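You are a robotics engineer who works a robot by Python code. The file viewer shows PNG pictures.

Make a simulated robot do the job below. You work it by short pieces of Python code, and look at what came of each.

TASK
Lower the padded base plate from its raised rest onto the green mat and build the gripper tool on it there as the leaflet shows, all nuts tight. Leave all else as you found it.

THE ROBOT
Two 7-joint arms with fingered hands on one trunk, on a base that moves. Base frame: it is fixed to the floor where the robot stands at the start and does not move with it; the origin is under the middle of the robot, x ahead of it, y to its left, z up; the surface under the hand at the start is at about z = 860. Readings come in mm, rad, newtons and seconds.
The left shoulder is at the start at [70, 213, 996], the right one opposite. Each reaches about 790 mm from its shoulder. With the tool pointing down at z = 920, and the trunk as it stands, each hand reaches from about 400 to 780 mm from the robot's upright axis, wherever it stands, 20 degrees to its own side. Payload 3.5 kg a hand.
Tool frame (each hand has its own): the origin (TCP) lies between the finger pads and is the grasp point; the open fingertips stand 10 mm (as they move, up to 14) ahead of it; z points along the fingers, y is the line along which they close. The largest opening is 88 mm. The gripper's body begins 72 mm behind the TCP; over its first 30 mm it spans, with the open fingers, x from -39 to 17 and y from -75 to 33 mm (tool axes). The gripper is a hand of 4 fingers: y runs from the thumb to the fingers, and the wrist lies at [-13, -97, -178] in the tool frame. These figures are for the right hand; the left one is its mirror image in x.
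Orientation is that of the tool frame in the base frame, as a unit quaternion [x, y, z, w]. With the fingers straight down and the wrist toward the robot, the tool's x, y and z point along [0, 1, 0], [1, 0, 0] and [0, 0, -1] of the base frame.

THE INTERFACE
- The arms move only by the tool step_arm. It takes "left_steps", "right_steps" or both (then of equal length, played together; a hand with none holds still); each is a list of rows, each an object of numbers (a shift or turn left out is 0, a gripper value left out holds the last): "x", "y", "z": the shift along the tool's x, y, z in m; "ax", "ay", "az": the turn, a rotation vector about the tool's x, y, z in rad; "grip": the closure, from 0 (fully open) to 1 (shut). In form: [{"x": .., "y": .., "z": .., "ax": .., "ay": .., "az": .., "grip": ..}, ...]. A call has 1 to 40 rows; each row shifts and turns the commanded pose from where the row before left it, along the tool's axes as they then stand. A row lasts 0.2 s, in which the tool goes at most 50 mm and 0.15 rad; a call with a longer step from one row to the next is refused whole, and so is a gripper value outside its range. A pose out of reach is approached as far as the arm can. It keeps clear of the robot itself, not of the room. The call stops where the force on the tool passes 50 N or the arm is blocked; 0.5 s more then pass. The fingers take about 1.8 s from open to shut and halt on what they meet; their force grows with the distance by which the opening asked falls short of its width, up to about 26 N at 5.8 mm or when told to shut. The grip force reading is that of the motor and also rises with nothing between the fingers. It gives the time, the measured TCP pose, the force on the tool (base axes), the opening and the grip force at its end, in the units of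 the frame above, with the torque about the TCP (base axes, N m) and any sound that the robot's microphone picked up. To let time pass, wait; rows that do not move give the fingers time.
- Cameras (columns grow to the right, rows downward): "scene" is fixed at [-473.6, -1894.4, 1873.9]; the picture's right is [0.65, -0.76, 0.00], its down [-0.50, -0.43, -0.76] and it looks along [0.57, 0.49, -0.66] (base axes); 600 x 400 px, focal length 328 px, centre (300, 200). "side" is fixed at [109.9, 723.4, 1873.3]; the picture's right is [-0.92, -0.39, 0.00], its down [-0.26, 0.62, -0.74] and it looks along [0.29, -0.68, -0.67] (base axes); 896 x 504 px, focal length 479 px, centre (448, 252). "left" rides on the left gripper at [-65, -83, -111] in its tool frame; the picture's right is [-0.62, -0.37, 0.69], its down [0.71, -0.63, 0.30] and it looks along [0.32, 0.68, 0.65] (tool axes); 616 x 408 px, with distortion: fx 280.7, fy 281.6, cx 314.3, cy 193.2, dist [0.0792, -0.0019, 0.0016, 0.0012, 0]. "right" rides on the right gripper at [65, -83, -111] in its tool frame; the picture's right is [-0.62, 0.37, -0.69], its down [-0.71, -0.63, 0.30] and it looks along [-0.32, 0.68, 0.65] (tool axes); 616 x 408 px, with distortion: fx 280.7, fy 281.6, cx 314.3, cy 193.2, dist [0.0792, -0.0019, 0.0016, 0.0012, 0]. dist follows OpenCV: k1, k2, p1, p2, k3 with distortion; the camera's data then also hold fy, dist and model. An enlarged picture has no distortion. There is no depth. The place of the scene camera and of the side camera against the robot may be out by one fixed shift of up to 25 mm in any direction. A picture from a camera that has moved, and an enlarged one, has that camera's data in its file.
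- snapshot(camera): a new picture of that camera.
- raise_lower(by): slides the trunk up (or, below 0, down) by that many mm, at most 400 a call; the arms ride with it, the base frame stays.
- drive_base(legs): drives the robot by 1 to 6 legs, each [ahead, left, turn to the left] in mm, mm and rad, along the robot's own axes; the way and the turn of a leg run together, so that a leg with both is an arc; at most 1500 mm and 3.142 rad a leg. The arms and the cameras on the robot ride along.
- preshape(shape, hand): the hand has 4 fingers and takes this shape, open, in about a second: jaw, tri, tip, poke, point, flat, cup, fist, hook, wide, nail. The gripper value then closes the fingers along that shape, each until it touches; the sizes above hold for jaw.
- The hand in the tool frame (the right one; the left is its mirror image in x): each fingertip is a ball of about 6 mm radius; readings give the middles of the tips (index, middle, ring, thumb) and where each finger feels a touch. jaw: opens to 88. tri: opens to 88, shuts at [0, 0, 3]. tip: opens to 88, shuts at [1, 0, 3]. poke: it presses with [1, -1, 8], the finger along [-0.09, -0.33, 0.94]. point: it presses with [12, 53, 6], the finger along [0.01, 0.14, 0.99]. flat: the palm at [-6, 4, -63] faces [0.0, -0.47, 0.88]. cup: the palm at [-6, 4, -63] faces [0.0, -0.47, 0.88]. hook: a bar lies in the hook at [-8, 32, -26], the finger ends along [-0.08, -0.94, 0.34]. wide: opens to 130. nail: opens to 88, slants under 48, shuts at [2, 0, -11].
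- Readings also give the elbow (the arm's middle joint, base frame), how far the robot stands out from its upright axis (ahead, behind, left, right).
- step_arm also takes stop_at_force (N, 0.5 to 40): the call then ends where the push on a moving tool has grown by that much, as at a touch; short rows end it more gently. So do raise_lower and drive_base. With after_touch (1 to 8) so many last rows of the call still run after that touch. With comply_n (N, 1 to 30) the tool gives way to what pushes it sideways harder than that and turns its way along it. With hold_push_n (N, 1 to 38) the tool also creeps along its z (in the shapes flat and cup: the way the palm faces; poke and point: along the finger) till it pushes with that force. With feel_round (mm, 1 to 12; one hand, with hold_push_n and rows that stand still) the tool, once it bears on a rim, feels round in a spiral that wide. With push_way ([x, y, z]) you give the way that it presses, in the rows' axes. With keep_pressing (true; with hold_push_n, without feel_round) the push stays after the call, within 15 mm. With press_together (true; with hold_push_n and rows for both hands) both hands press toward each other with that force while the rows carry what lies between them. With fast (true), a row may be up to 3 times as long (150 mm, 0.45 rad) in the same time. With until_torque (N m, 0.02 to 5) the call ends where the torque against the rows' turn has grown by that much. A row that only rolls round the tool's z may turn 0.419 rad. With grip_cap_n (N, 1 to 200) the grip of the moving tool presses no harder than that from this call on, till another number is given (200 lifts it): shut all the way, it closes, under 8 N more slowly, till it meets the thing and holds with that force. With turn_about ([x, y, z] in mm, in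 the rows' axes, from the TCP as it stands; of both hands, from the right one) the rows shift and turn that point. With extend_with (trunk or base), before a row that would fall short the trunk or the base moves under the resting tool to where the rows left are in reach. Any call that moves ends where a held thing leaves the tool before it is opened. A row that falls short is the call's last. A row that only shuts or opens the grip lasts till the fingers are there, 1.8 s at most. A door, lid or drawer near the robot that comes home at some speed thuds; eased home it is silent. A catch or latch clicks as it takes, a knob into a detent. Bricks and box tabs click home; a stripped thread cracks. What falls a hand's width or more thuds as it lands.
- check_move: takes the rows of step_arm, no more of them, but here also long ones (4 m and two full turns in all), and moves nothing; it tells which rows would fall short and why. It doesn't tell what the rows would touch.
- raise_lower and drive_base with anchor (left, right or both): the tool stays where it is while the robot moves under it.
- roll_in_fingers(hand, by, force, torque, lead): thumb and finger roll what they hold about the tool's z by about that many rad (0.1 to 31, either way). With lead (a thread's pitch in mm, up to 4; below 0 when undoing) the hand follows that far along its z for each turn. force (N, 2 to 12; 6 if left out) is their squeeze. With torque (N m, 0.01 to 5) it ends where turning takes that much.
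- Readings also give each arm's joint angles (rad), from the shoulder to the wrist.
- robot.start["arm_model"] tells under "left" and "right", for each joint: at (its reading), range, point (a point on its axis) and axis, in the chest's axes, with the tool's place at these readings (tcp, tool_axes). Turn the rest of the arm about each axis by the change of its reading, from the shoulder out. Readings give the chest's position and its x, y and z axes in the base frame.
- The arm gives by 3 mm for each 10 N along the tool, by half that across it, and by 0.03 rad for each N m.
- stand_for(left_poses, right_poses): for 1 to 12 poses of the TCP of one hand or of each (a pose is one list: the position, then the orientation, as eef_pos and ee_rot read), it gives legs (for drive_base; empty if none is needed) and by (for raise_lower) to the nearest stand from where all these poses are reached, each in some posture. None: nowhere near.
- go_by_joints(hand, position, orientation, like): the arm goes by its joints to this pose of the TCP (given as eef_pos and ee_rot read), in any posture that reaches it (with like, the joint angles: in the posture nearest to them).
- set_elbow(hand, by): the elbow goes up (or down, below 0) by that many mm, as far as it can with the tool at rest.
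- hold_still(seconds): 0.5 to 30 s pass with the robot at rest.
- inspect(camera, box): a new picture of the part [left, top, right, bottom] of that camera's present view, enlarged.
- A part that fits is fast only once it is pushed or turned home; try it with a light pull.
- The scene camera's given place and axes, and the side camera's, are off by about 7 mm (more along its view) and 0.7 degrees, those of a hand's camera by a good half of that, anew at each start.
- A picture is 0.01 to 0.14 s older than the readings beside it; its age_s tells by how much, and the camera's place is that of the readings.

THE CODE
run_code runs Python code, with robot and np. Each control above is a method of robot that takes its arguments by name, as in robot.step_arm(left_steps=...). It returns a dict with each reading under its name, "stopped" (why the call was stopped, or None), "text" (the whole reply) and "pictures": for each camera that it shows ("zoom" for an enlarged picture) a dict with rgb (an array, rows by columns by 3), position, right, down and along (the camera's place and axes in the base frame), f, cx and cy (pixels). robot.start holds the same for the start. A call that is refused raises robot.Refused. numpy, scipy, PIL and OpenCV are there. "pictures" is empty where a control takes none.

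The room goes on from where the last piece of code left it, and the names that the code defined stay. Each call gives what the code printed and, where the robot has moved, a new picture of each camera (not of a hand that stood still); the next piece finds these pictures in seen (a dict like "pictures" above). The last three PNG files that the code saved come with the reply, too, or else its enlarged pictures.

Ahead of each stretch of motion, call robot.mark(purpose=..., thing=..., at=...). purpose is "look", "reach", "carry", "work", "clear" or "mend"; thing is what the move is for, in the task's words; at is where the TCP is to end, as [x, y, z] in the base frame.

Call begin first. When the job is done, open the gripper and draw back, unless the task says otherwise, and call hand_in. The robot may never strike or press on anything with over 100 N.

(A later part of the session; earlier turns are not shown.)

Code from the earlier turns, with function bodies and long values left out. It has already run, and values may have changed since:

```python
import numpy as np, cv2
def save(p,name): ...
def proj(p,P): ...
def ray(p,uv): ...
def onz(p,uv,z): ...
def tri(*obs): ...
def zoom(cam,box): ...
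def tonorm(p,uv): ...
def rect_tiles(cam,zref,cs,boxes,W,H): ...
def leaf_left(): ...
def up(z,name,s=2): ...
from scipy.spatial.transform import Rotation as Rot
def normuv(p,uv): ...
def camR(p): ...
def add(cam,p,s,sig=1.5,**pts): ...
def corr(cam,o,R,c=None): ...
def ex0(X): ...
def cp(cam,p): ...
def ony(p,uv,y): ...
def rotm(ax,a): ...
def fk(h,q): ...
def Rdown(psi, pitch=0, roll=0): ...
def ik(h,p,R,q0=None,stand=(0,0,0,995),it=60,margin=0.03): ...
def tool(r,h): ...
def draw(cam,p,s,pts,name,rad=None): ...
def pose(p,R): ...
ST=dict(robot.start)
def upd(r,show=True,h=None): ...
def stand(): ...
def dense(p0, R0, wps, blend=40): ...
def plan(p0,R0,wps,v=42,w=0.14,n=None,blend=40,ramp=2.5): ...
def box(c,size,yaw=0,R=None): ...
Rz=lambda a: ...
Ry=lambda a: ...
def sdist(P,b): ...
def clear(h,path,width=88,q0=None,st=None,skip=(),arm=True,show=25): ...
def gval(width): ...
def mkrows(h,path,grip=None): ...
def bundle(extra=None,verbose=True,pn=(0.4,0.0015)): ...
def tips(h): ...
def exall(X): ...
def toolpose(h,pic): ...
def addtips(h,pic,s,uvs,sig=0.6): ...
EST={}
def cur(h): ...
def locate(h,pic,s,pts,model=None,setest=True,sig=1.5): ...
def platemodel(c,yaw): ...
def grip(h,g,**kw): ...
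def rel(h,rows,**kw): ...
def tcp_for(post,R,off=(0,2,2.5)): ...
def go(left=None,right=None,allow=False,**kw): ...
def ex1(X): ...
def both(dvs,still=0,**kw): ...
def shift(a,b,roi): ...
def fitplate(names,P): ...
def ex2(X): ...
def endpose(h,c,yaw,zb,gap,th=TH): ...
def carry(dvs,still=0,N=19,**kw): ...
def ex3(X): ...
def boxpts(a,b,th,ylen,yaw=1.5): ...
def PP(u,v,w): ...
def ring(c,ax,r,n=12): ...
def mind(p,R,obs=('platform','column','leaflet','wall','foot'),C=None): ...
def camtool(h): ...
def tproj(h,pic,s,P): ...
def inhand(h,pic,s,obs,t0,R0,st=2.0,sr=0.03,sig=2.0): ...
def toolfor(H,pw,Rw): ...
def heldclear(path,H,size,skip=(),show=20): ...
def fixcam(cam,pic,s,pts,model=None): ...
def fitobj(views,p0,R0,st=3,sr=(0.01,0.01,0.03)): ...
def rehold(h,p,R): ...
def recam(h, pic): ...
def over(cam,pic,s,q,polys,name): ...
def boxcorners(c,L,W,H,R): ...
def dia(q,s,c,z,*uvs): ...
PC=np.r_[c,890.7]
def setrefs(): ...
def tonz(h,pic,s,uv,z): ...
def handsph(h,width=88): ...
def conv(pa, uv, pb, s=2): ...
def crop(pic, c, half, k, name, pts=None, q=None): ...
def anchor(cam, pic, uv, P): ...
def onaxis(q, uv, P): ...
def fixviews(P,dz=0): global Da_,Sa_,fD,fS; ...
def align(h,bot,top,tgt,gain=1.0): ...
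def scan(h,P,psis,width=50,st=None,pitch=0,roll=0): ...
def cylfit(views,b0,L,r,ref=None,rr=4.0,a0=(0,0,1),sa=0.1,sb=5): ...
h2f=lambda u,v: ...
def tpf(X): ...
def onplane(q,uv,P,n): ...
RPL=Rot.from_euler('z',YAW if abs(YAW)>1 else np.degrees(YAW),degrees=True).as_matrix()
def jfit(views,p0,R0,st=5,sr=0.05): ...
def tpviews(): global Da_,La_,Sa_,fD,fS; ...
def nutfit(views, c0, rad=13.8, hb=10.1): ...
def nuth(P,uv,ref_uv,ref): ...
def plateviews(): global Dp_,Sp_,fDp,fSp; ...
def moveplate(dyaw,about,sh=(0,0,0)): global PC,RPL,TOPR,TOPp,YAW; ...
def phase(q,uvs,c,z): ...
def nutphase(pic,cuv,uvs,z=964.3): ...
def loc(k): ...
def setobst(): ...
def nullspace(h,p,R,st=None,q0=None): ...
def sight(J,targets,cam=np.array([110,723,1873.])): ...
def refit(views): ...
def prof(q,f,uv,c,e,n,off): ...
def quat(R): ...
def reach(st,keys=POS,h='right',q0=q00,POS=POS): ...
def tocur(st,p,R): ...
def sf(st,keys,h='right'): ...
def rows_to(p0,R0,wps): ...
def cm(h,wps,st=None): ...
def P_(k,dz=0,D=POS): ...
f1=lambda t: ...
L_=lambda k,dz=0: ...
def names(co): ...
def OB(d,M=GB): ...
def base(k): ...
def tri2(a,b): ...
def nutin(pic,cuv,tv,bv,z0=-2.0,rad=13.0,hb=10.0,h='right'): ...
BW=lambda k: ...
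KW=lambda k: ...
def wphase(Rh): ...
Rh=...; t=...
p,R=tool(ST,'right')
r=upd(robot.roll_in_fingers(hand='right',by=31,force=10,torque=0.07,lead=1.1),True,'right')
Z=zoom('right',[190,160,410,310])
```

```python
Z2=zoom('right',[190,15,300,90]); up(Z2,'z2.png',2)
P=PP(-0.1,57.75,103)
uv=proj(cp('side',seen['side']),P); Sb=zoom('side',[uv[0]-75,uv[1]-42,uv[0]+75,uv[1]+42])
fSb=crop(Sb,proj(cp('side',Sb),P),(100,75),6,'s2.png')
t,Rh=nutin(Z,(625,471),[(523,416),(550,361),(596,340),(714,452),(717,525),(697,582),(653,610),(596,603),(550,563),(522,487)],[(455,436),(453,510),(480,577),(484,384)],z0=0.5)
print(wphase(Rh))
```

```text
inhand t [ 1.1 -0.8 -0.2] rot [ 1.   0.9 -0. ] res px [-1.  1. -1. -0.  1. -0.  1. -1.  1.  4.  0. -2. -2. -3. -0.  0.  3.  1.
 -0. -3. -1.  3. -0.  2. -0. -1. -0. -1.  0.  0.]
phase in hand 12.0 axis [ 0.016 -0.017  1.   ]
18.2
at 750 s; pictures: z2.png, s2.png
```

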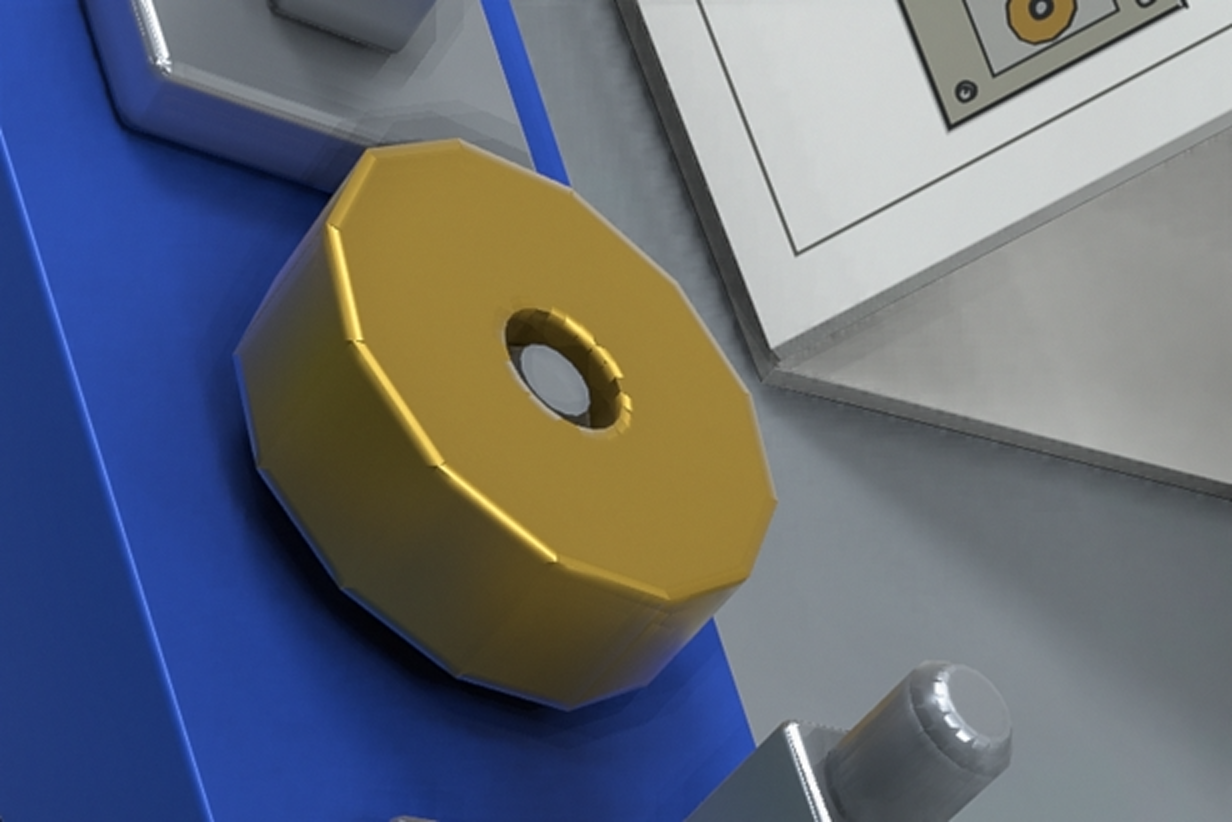

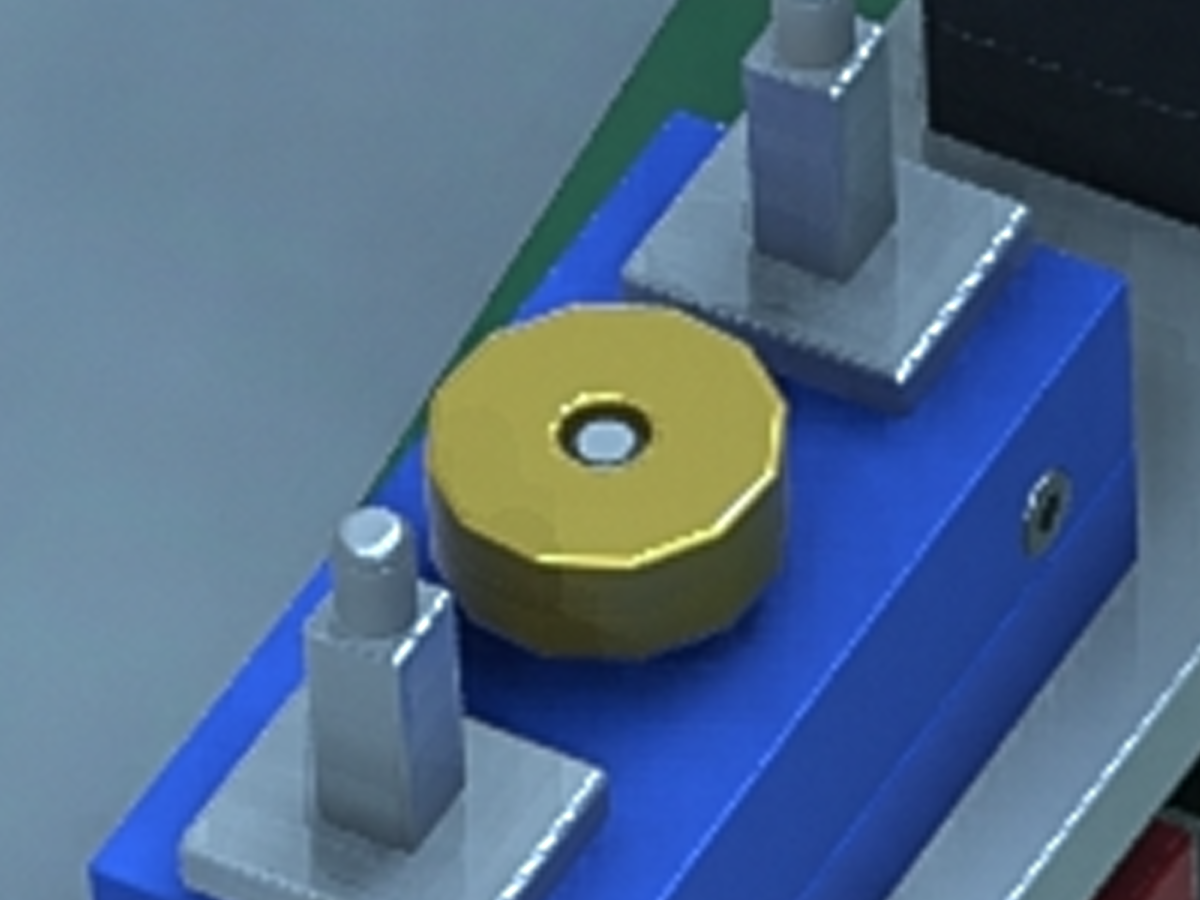

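```python
p,R=tool(ST,'right'); EST['right']=(p,R)
NUT=p+R@t; Mn=NUT-[0,0,3.8]
yaw=np.degrees(np.arctan2(RPL[1,0],RPL[0,0])); print(yaw)
def twpose(d,roll=-9):
    Rt=Rdown(yaw+d,0,roll); return Mn-Rt@np.array([0.2,-1.0,3.7]),Rt
print(twpose(24)[0]-p)
robot.mark(purpose='reach',thing='small nut on the black gripper block',at=list(twpose(24)[0].round(1)))
r=upd(robot.preshape(shape='tri',hand='right'),True,'right'); EST['right']=(p,R)
import inspect as _i
```

```text
-4.690545916859111
[-0.39788541  1.19977969  0.0971715 ]
t=750.5 stopped=None
  right p=[ 520.6 -144.4  994.2] psi=30.2 zdir=[ 0.01   0.013 -1.   ] F=[1.0, -0.1, -1.1] M=[-0.02, -0.05, -0.01] w=78.9 gf=0.1
at 751 s; pictures: scene, right, side
```

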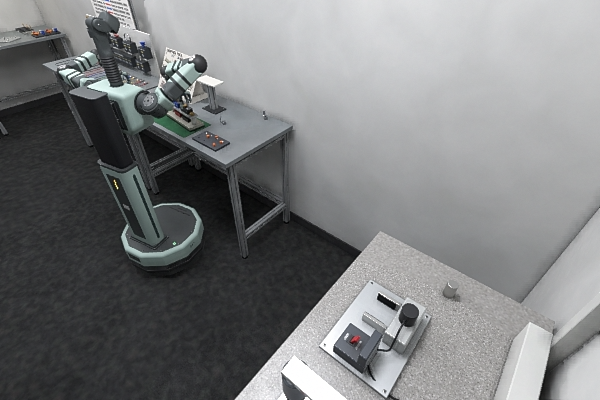

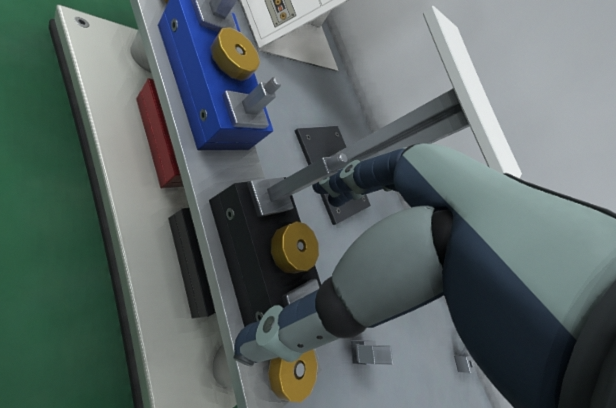

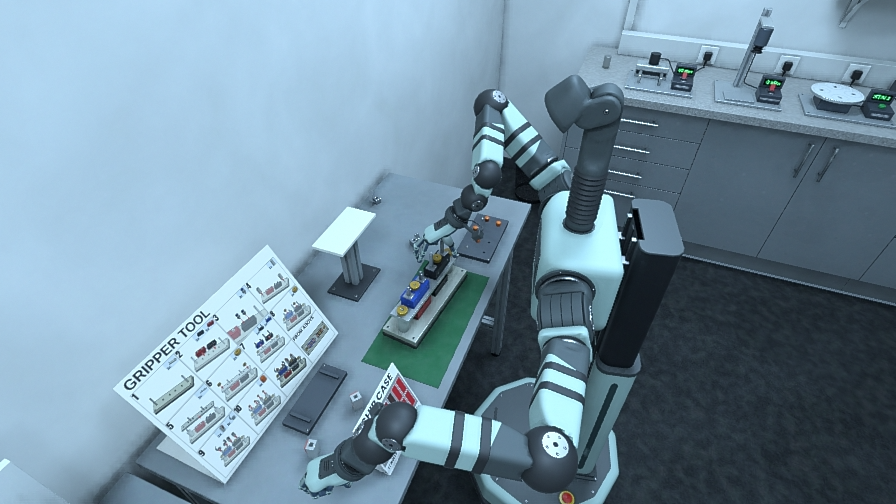

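```python
r=cm('right',[twpose(24),twpose(10),twpose(-5)])
print(r if isinstance(r,str) else r)
```

```text
every row is in reach
right fingertips at the last pose, as now bent (base frame): [[569.0, -145.0, 989.0], [568.0, -160.0, 992.0], [511.0, -156.0, 1042.0], [470.0, -135.0, 992.0]]
at 753 s; pictures: scene, side
```

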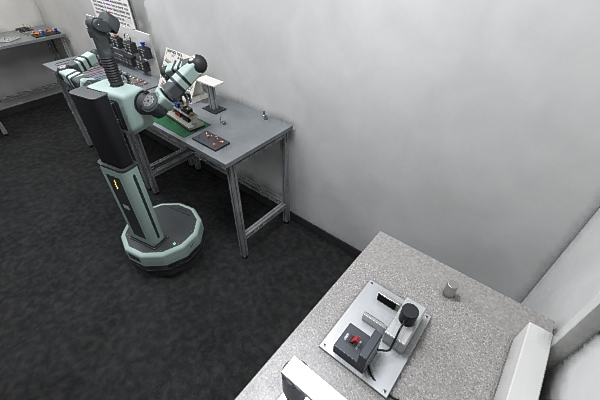

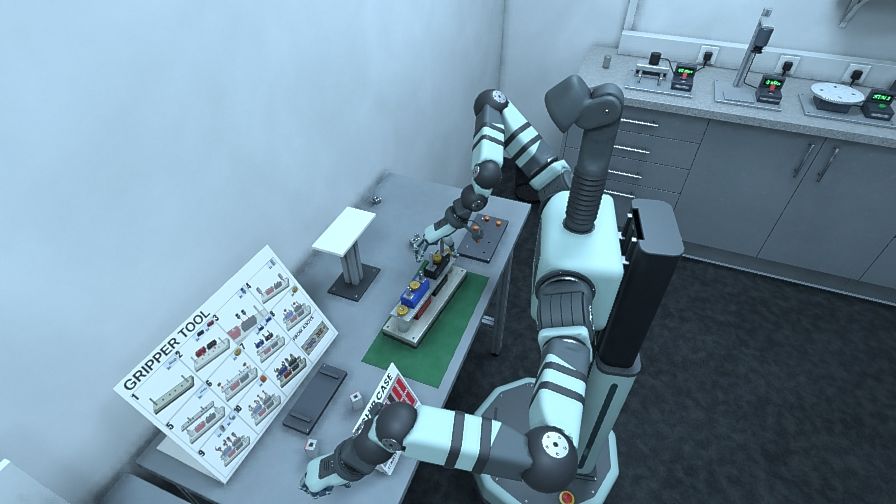

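```python
go(right=[twpose(31,-7),twpose(24)],gr=lambda u: gval(88-(88-36)*min(1,u)),w=0.05,blend=1,stop_at_force=4,allow=True)
print(ST['right_fingertips'])
Z=zoom('right',[190,160,410,310]); up(Z,'z.png',2)
fixviews(PP(-0.1,-58.25,112))
```

```text
t=757.5 stopped=None
  right p=[ 520.4 -141.9  993.1] psi=19.0 zdir=[ 0.054 -0.144 -0.988] F=[0.8, 1.3, 0.1] M=[-0.02, 0.01, 0.04] w=35.1 gf=0.1
  > right joints allow a turn about the tool's z of: [1.047, -3.142]
[[7.0, 24.6, 3.8], [-8.0, 24.5, 2.6], [-21.5, -6.8, -45.9], [0.1, -24.5, 2.0]]
at 758 s; pictures: scene, right, side, z.png, s.png, d.png
```

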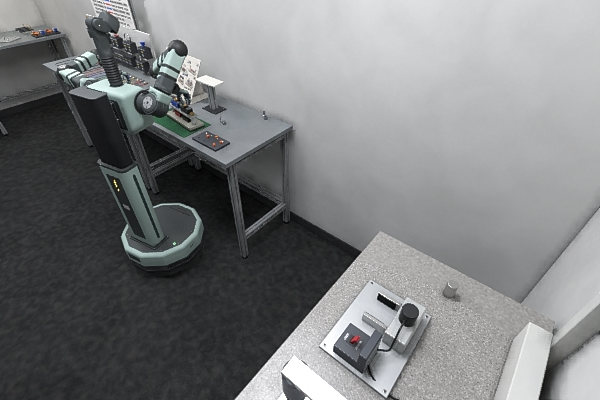

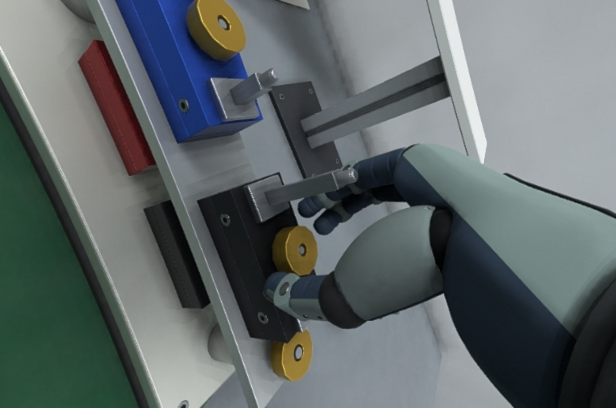

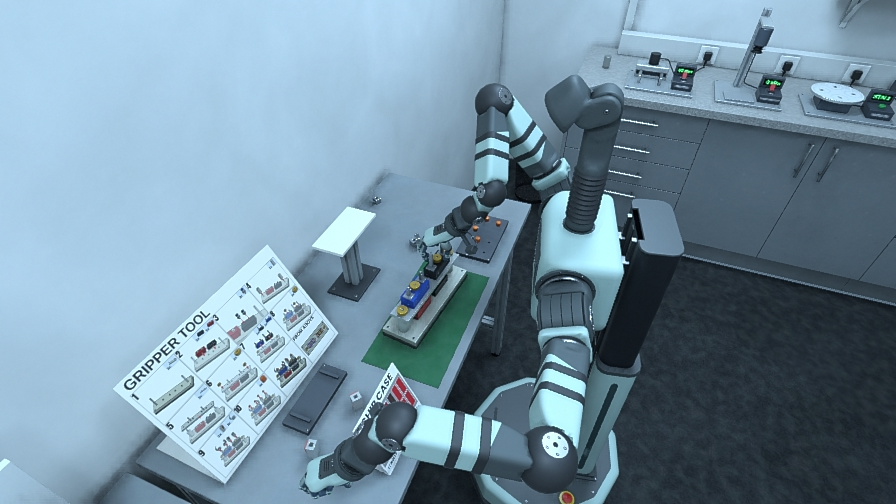

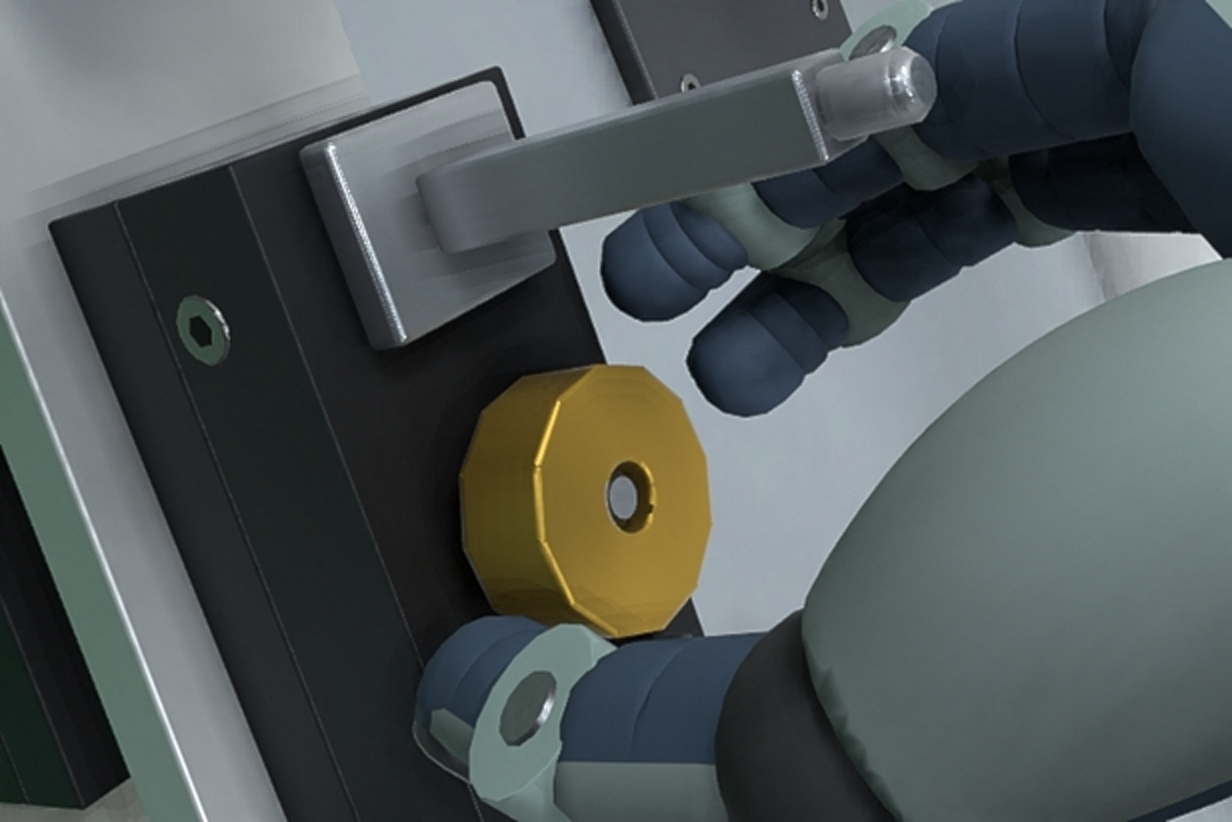

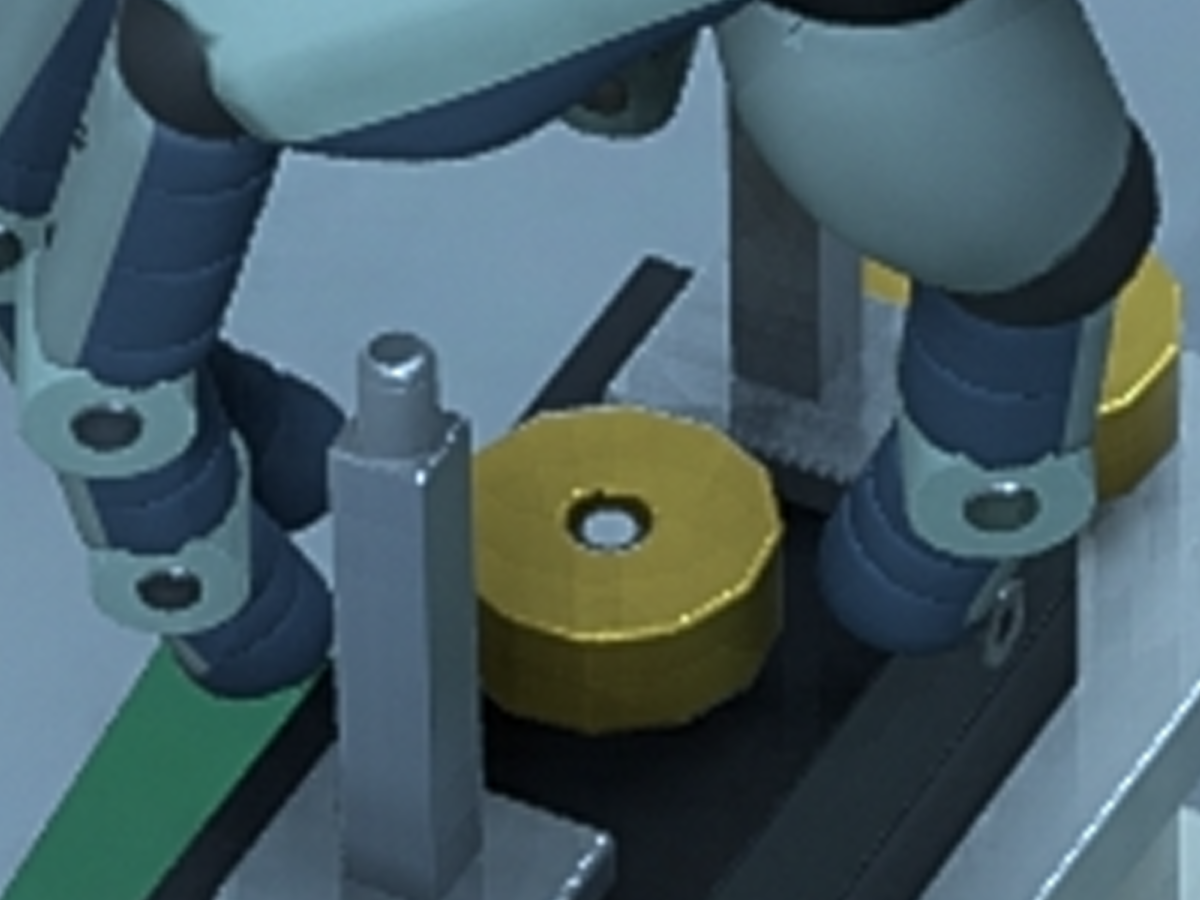

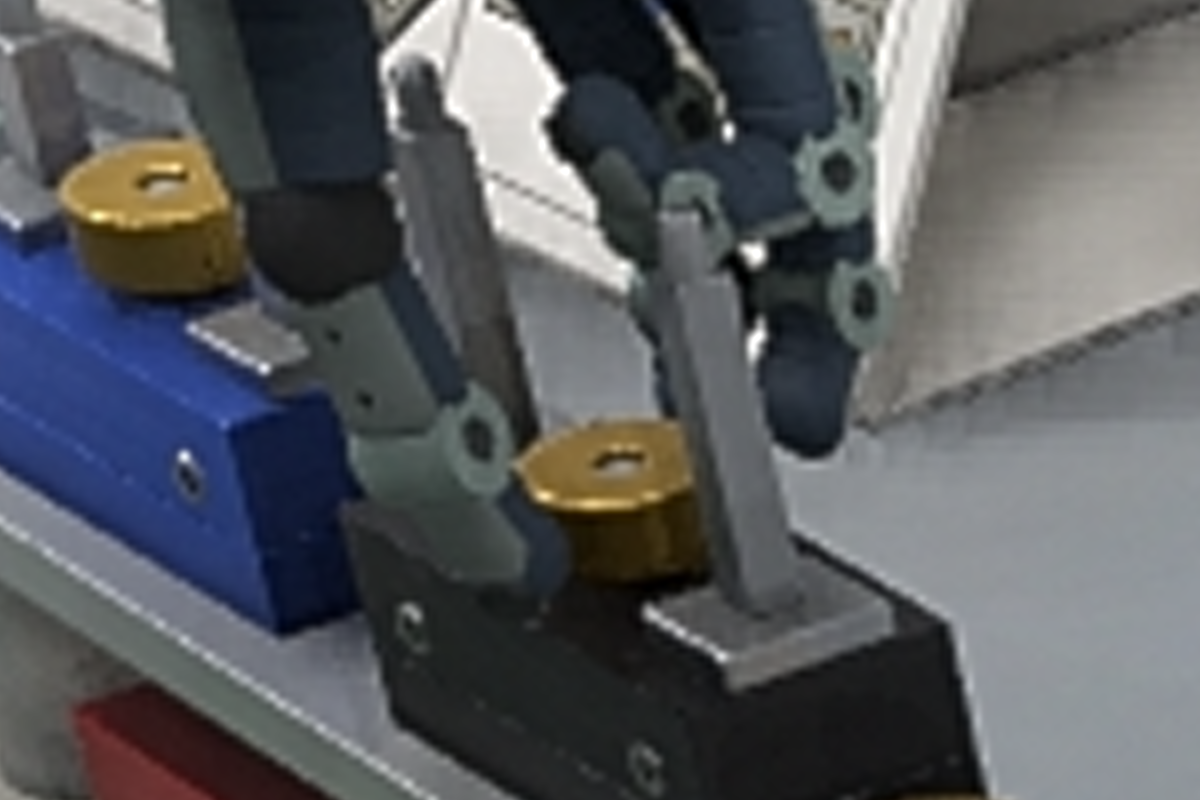

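```python
def nutin2(pic,cuv,tv,bv,t0,rad=13.0,hb=10.0,h='right'):
    p,R=cur(h); ax=R.T@np.array([0,0,-1.]); R0=Rot.from_rotvec(np.cross([0,0,1],ax)).as_matrix()
    o,Rc=camtool(h)
    def onp(uv,dz):
        d=Rc@np.r_[(np.array(uv)/2-[pic['cx'],pic['cy']])/pic['f'],1]; return o+d*((t0+ax*dz-o)@ax)/(d@ax)
    c=onp(cuv,0); A=[np.arctan2(*(R0.T@(onp(uv,dz)-c))[1::-1]) for L,dz in((tv,0),(bv,hb)) for uv in L]
    ph=np.angle(np.mean(np.exp(12j*np.array(A))))/12; ob=[((0,0,0),cuv)]
    for a,(uv,dz) in zip(A,[(u,0) for u in tv]+[(u,hb) for u in bv]):
        k=np.round((a-ph)/(np.pi/6))*np.pi/6; ob.append(((rad*np.cos(k),rad*np.sin(k),dz),uv))
    t,Rh=inhand(h,pic,2,ob,c,R0@Rot.from_euler('z',ph).as_matrix(),st=1.5,sr=0.03)
    print('M in tool',(t+Rh[:,2]*3.8).round(1),'axis',Rh[:,2].round(3),'exp',ax.round(3),'wphase',wphase(Rh)); return t,Rh
t,Rh=nutin2(Z,(631,497),[(537,467),(556,401),(594,364),(642,365),(713,527),(697,590),(660,631),(571,604),(541,541)],[(461,477),(465,544),(497,612),(480,413),(521,376)],np.array([0.5,-1,0.]))
```

```text
inhand t [-1.4 -1.7  0.8] rot [ 0.8 -0.4  0.6] res px [-1.  0. -1. -2.  1. -1.  3.  1. -0.  2. -0. -1.  0. -2.  3. -2.  1.  1.
  0.  1. -2. -2. -2.  5. -4. -2.  1. -0.  1.  3.]
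M in tool [-0.8 -1.7  4.5] axis [ 0.149 -0.013  0.989] exp [0.156 0.    0.988] wphase 17.3
at 758 s; pictures: none, as the robot has not moved
```

```python
p,R=cur('right'); Mn=p+R@(t+Rh[:,2]*3.8)
def twpose(d,roll=-9):
    Rt=Rdown(yaw+d,0,roll); return Mn-Rt@np.array([-0.2,-0.8,3.5]),Rt
robot.mark(purpose='work',thing='small nut on the black gripper block',at=list(twpose(0)[0].round(1)))
go(right=[twpose(24)],gr=gval(32))
grip('right',gval(7),grip_cap_n=24)
def mf():
    r=upd(robot.hold_still(seconds=0.5),False); print('   meanF',ST['right_mean force'],'M',ST['right_moment'])
print(ST['right_ft_force'],ST['right_moment'])
Z=zoom('right',[190,160,410,310]); up(Z,'z.png',2)
```

```text
t=758.2 stopped=None
  right p=[ 519.8 -143.1  992.9] psi=19.0 zdir=[ 0.053 -0.145 -0.988] F=[0.2, 0.7, 0.2] M=[0.01, -0.01, 0.01] w=31.8 gf=0.0
  > right joints allow a turn about the tool's z of: [1.047, -3.142]
t=759.5 stopped=None
  right p=[ 517.6 -143.7  992.4] psi=19.0 zdir=[ 0.054 -0.144 -0.988] F=[0.4, -1.8, -0.1] M=[0.04, -0.03, -0.02] w=13.9 gf=24.0
  > left_mean force: [-0.04, -0.17, 0.09]
  > right_mean force: [-0.55, -0.66, 0.03]
  > right_touch: [[6.4, 10.0, 4.3], [-7.0, 9.8, 3.6], -, [-1.0, -11.7, 1.8]]
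  > right joints allow a turn about the tool's z of: [1.047, -3.142]
  tips [[8.1, 12.8, 2.2], [-6.1, 12.8, 3.4], [-21.0, -6.3, -49.9], [-3.6, -15.5, 2.4]]
[0.4, -1.8, -0.1] [0.04, -0.03, -0.02]
at 759 s; pictures: scene, right, side, z.png
```

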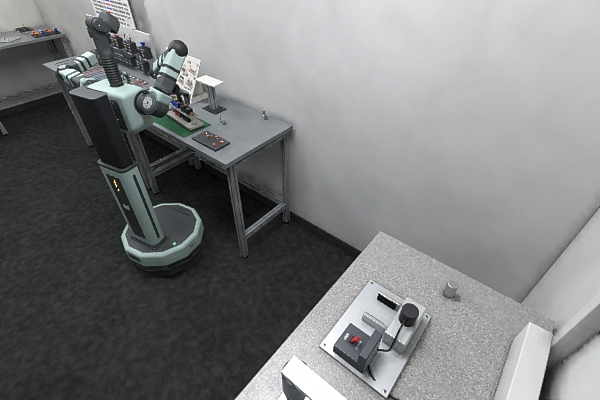

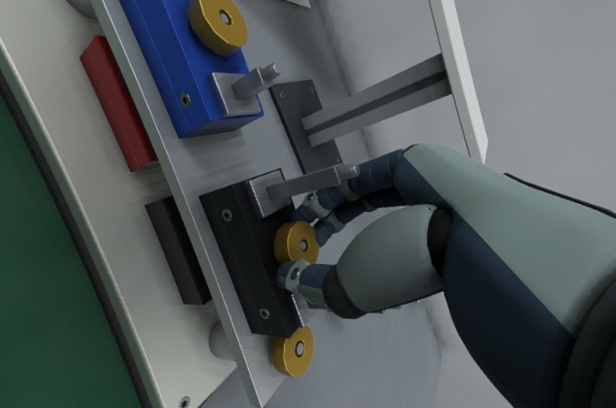

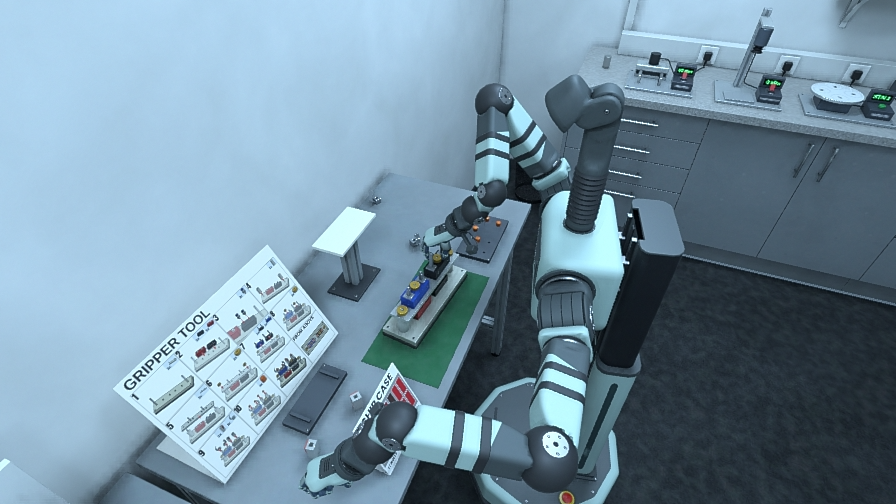

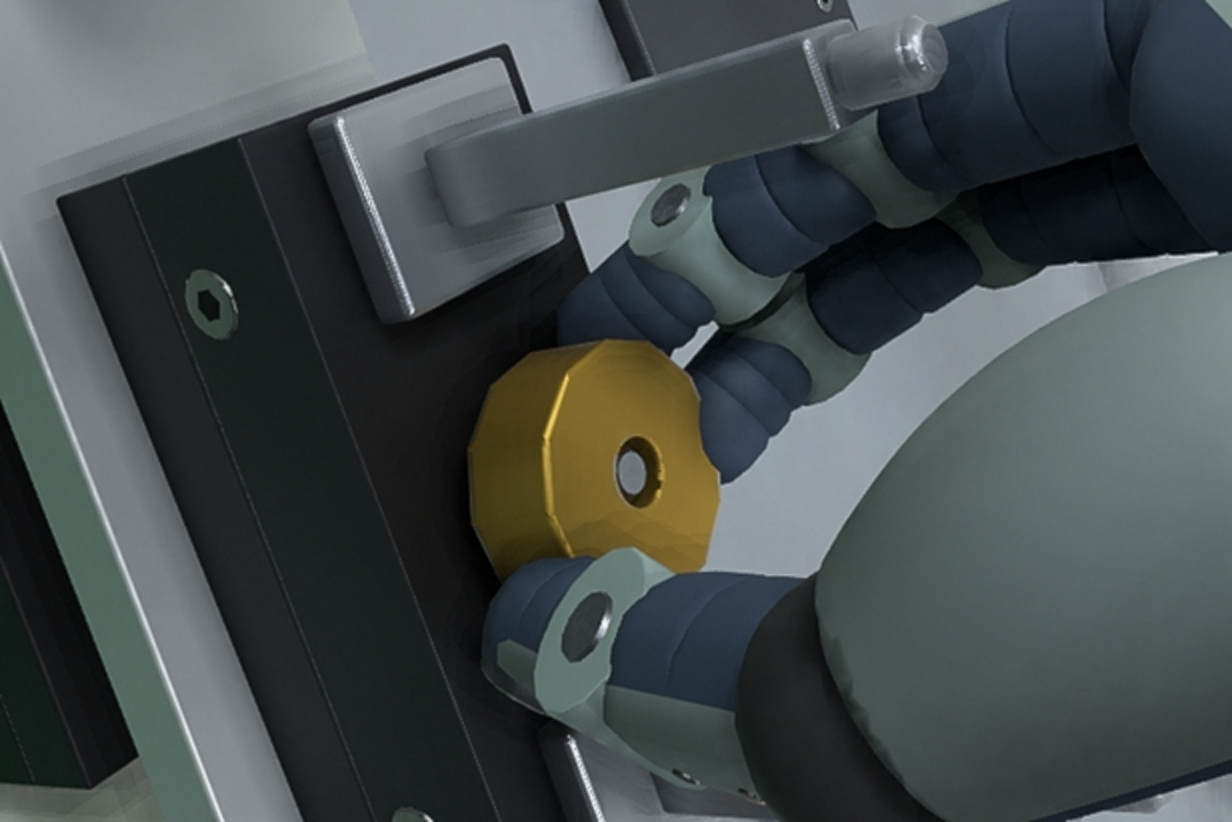

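```python
def twist(d0,d1,tq=0.3):
    n=max(1,int(round(abs(d1-d0)/3)))
    wps=[twpose(d) for d in np.linspace(d0,d1,n+1)[1:]]
    r=go(right=wps,w=0.045,blend=0.01,until_torque=tq,allow=True)
    print('  tips',ST['right_fingertips'])
    return r
r=twist(24,9)
if not r['stopped'] and np.hypot(*ST['right_ft_force'][:2])<3.5 and ST['right_fingertips'][3][0]>-8: r=twist(9,-3)
Z=zoom('right',[190,160,410,310]); up(Z,'z.png',2)
fixviews(PP(-0.1,-58.25,112))
```

```text
t=761.5 stopped=None
  right p=[ 517.6 -144.   992.4] psi=4.5 zdir=[ 0.013 -0.156 -0.988] F=[0.3, -3.7, 0.6] M=[0.02, -0.02, 0.15] w=12.8 gf=24.1
  > right_touch: [[6.7, 10.8, 3.8], [-6.7, 10.0, 2.3], -, [0.1, -12.6, 1.6]]
  > right joints allow a turn about the tool's z of: [0.873, -3.491]
  tips [[8.1, 12.8, 2.2], [-6.1, 12.8, 3.4], [-20.9, -3.9, -55.5], [-0.7, -16.3, 2.2]]
at 762 s; pictures: scene, right, side, z.png, s.png, d.png
```

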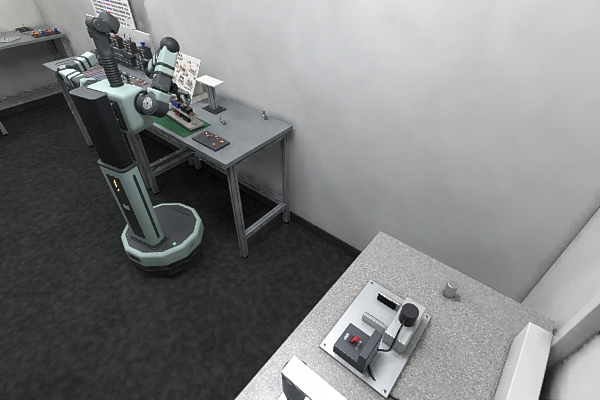

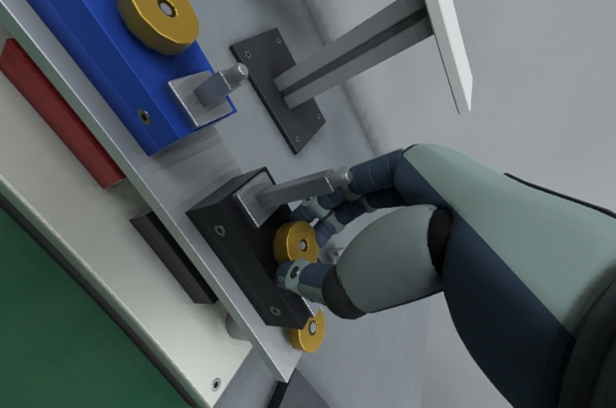

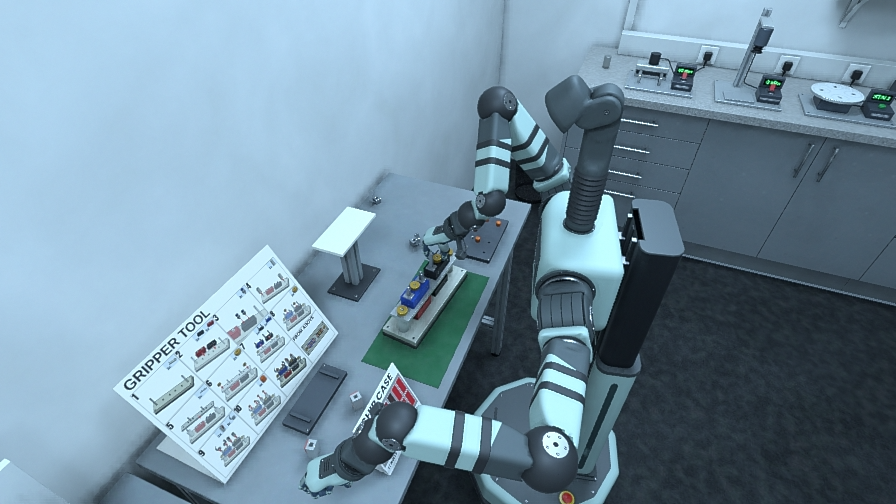

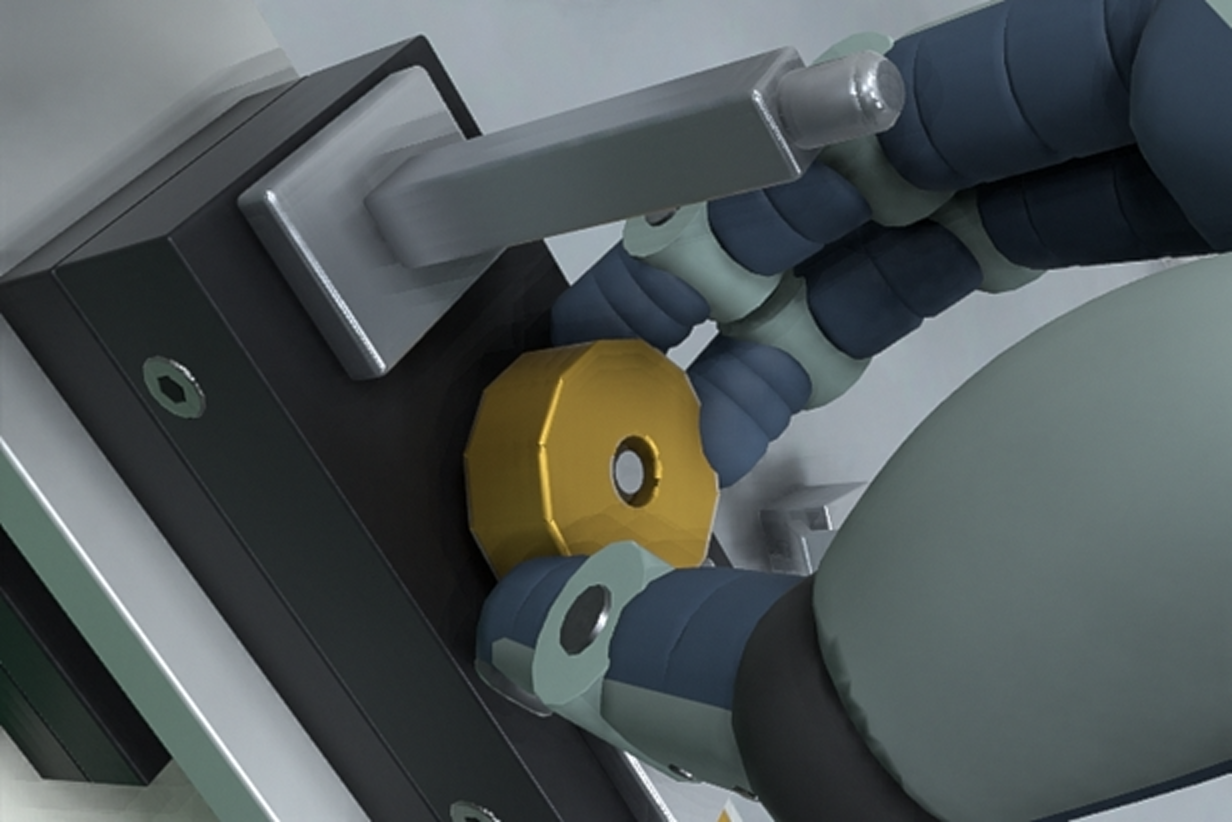

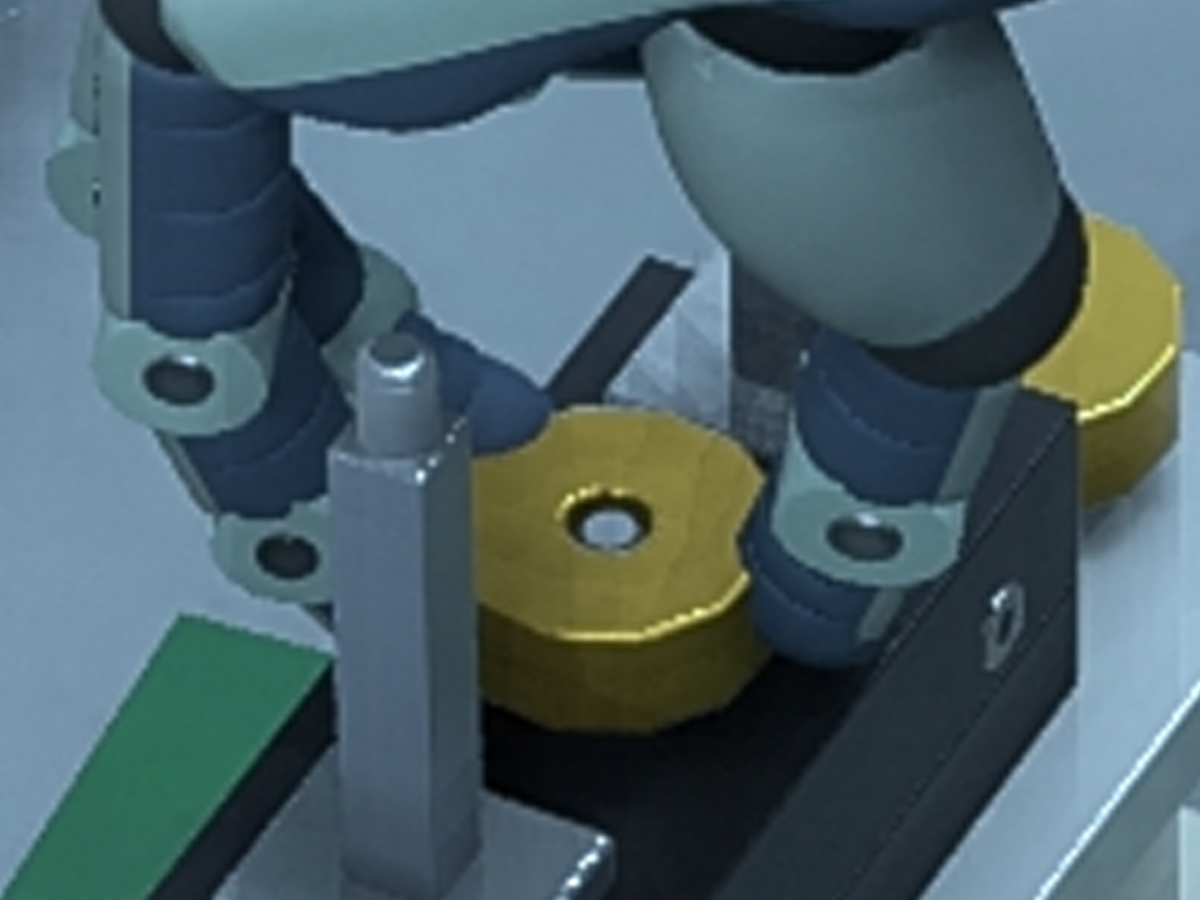

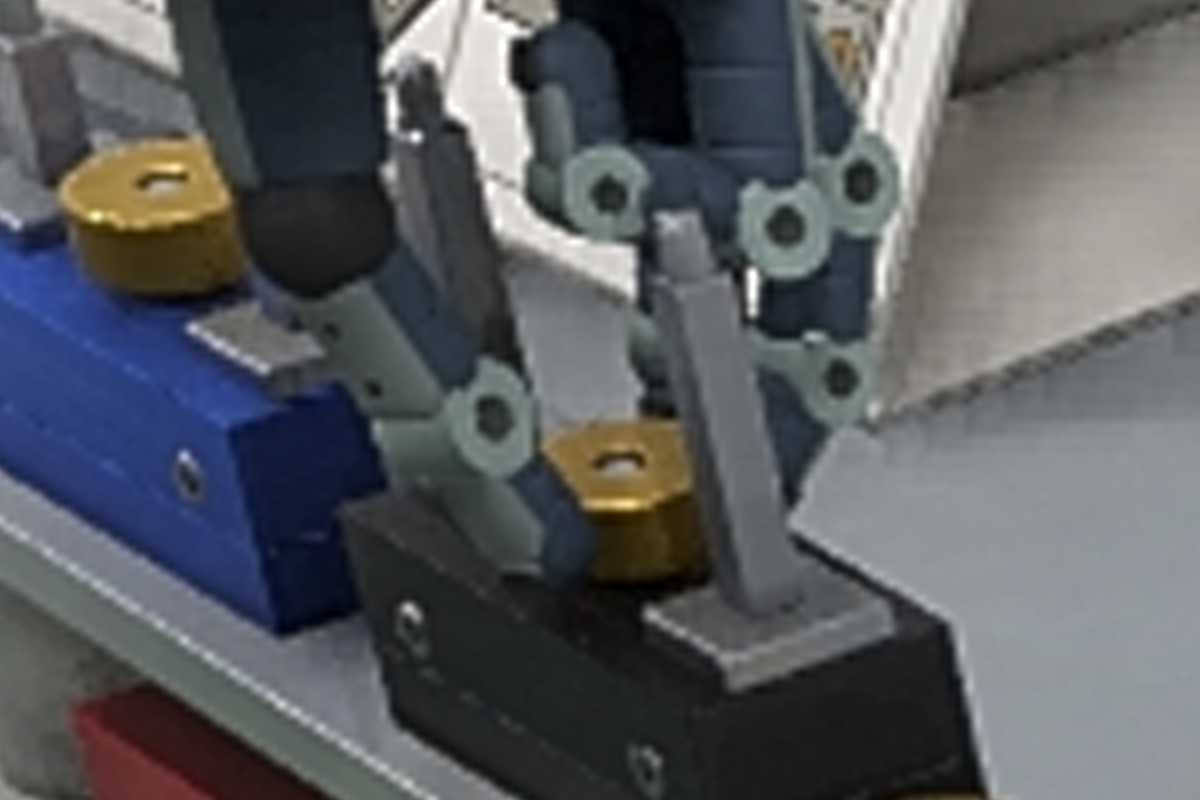

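```python
Mn=Mn+[0,-0.7,0]
r=twist(9,-4)
Z=zoom('right',[190,160,410,310]); up(Z,'z.png',2)
fixviews(PP(-0.1,-58.25,112))
```

```text
t=763.3 stopped=None
  right p=[ 518.8 -145.7  992.7] psi=-8.8 zdir=[-0.027 -0.152 -0.988] F=[-2.1, -5.2, -0.2] M=[-0.02, 0.02, 0.06] w=13.0 gf=24.0
  > right_touch: [[8.1, 9.7, 4.1], [-5.3, 9.5, 2.6], -, [2.3, -13.1, 2.0]]
  > right joints allow a turn about the tool's z of: [0.524, -3.665]
  tips [[9.2, 13.0, 3.6], [-7.5, 11.7, 3.3], [-20.9, -3.9, -55.5], [0.7, -16.4, 2.5]]
at 763 s; pictures: scene, right, side, z.png, s.png, d.png
```

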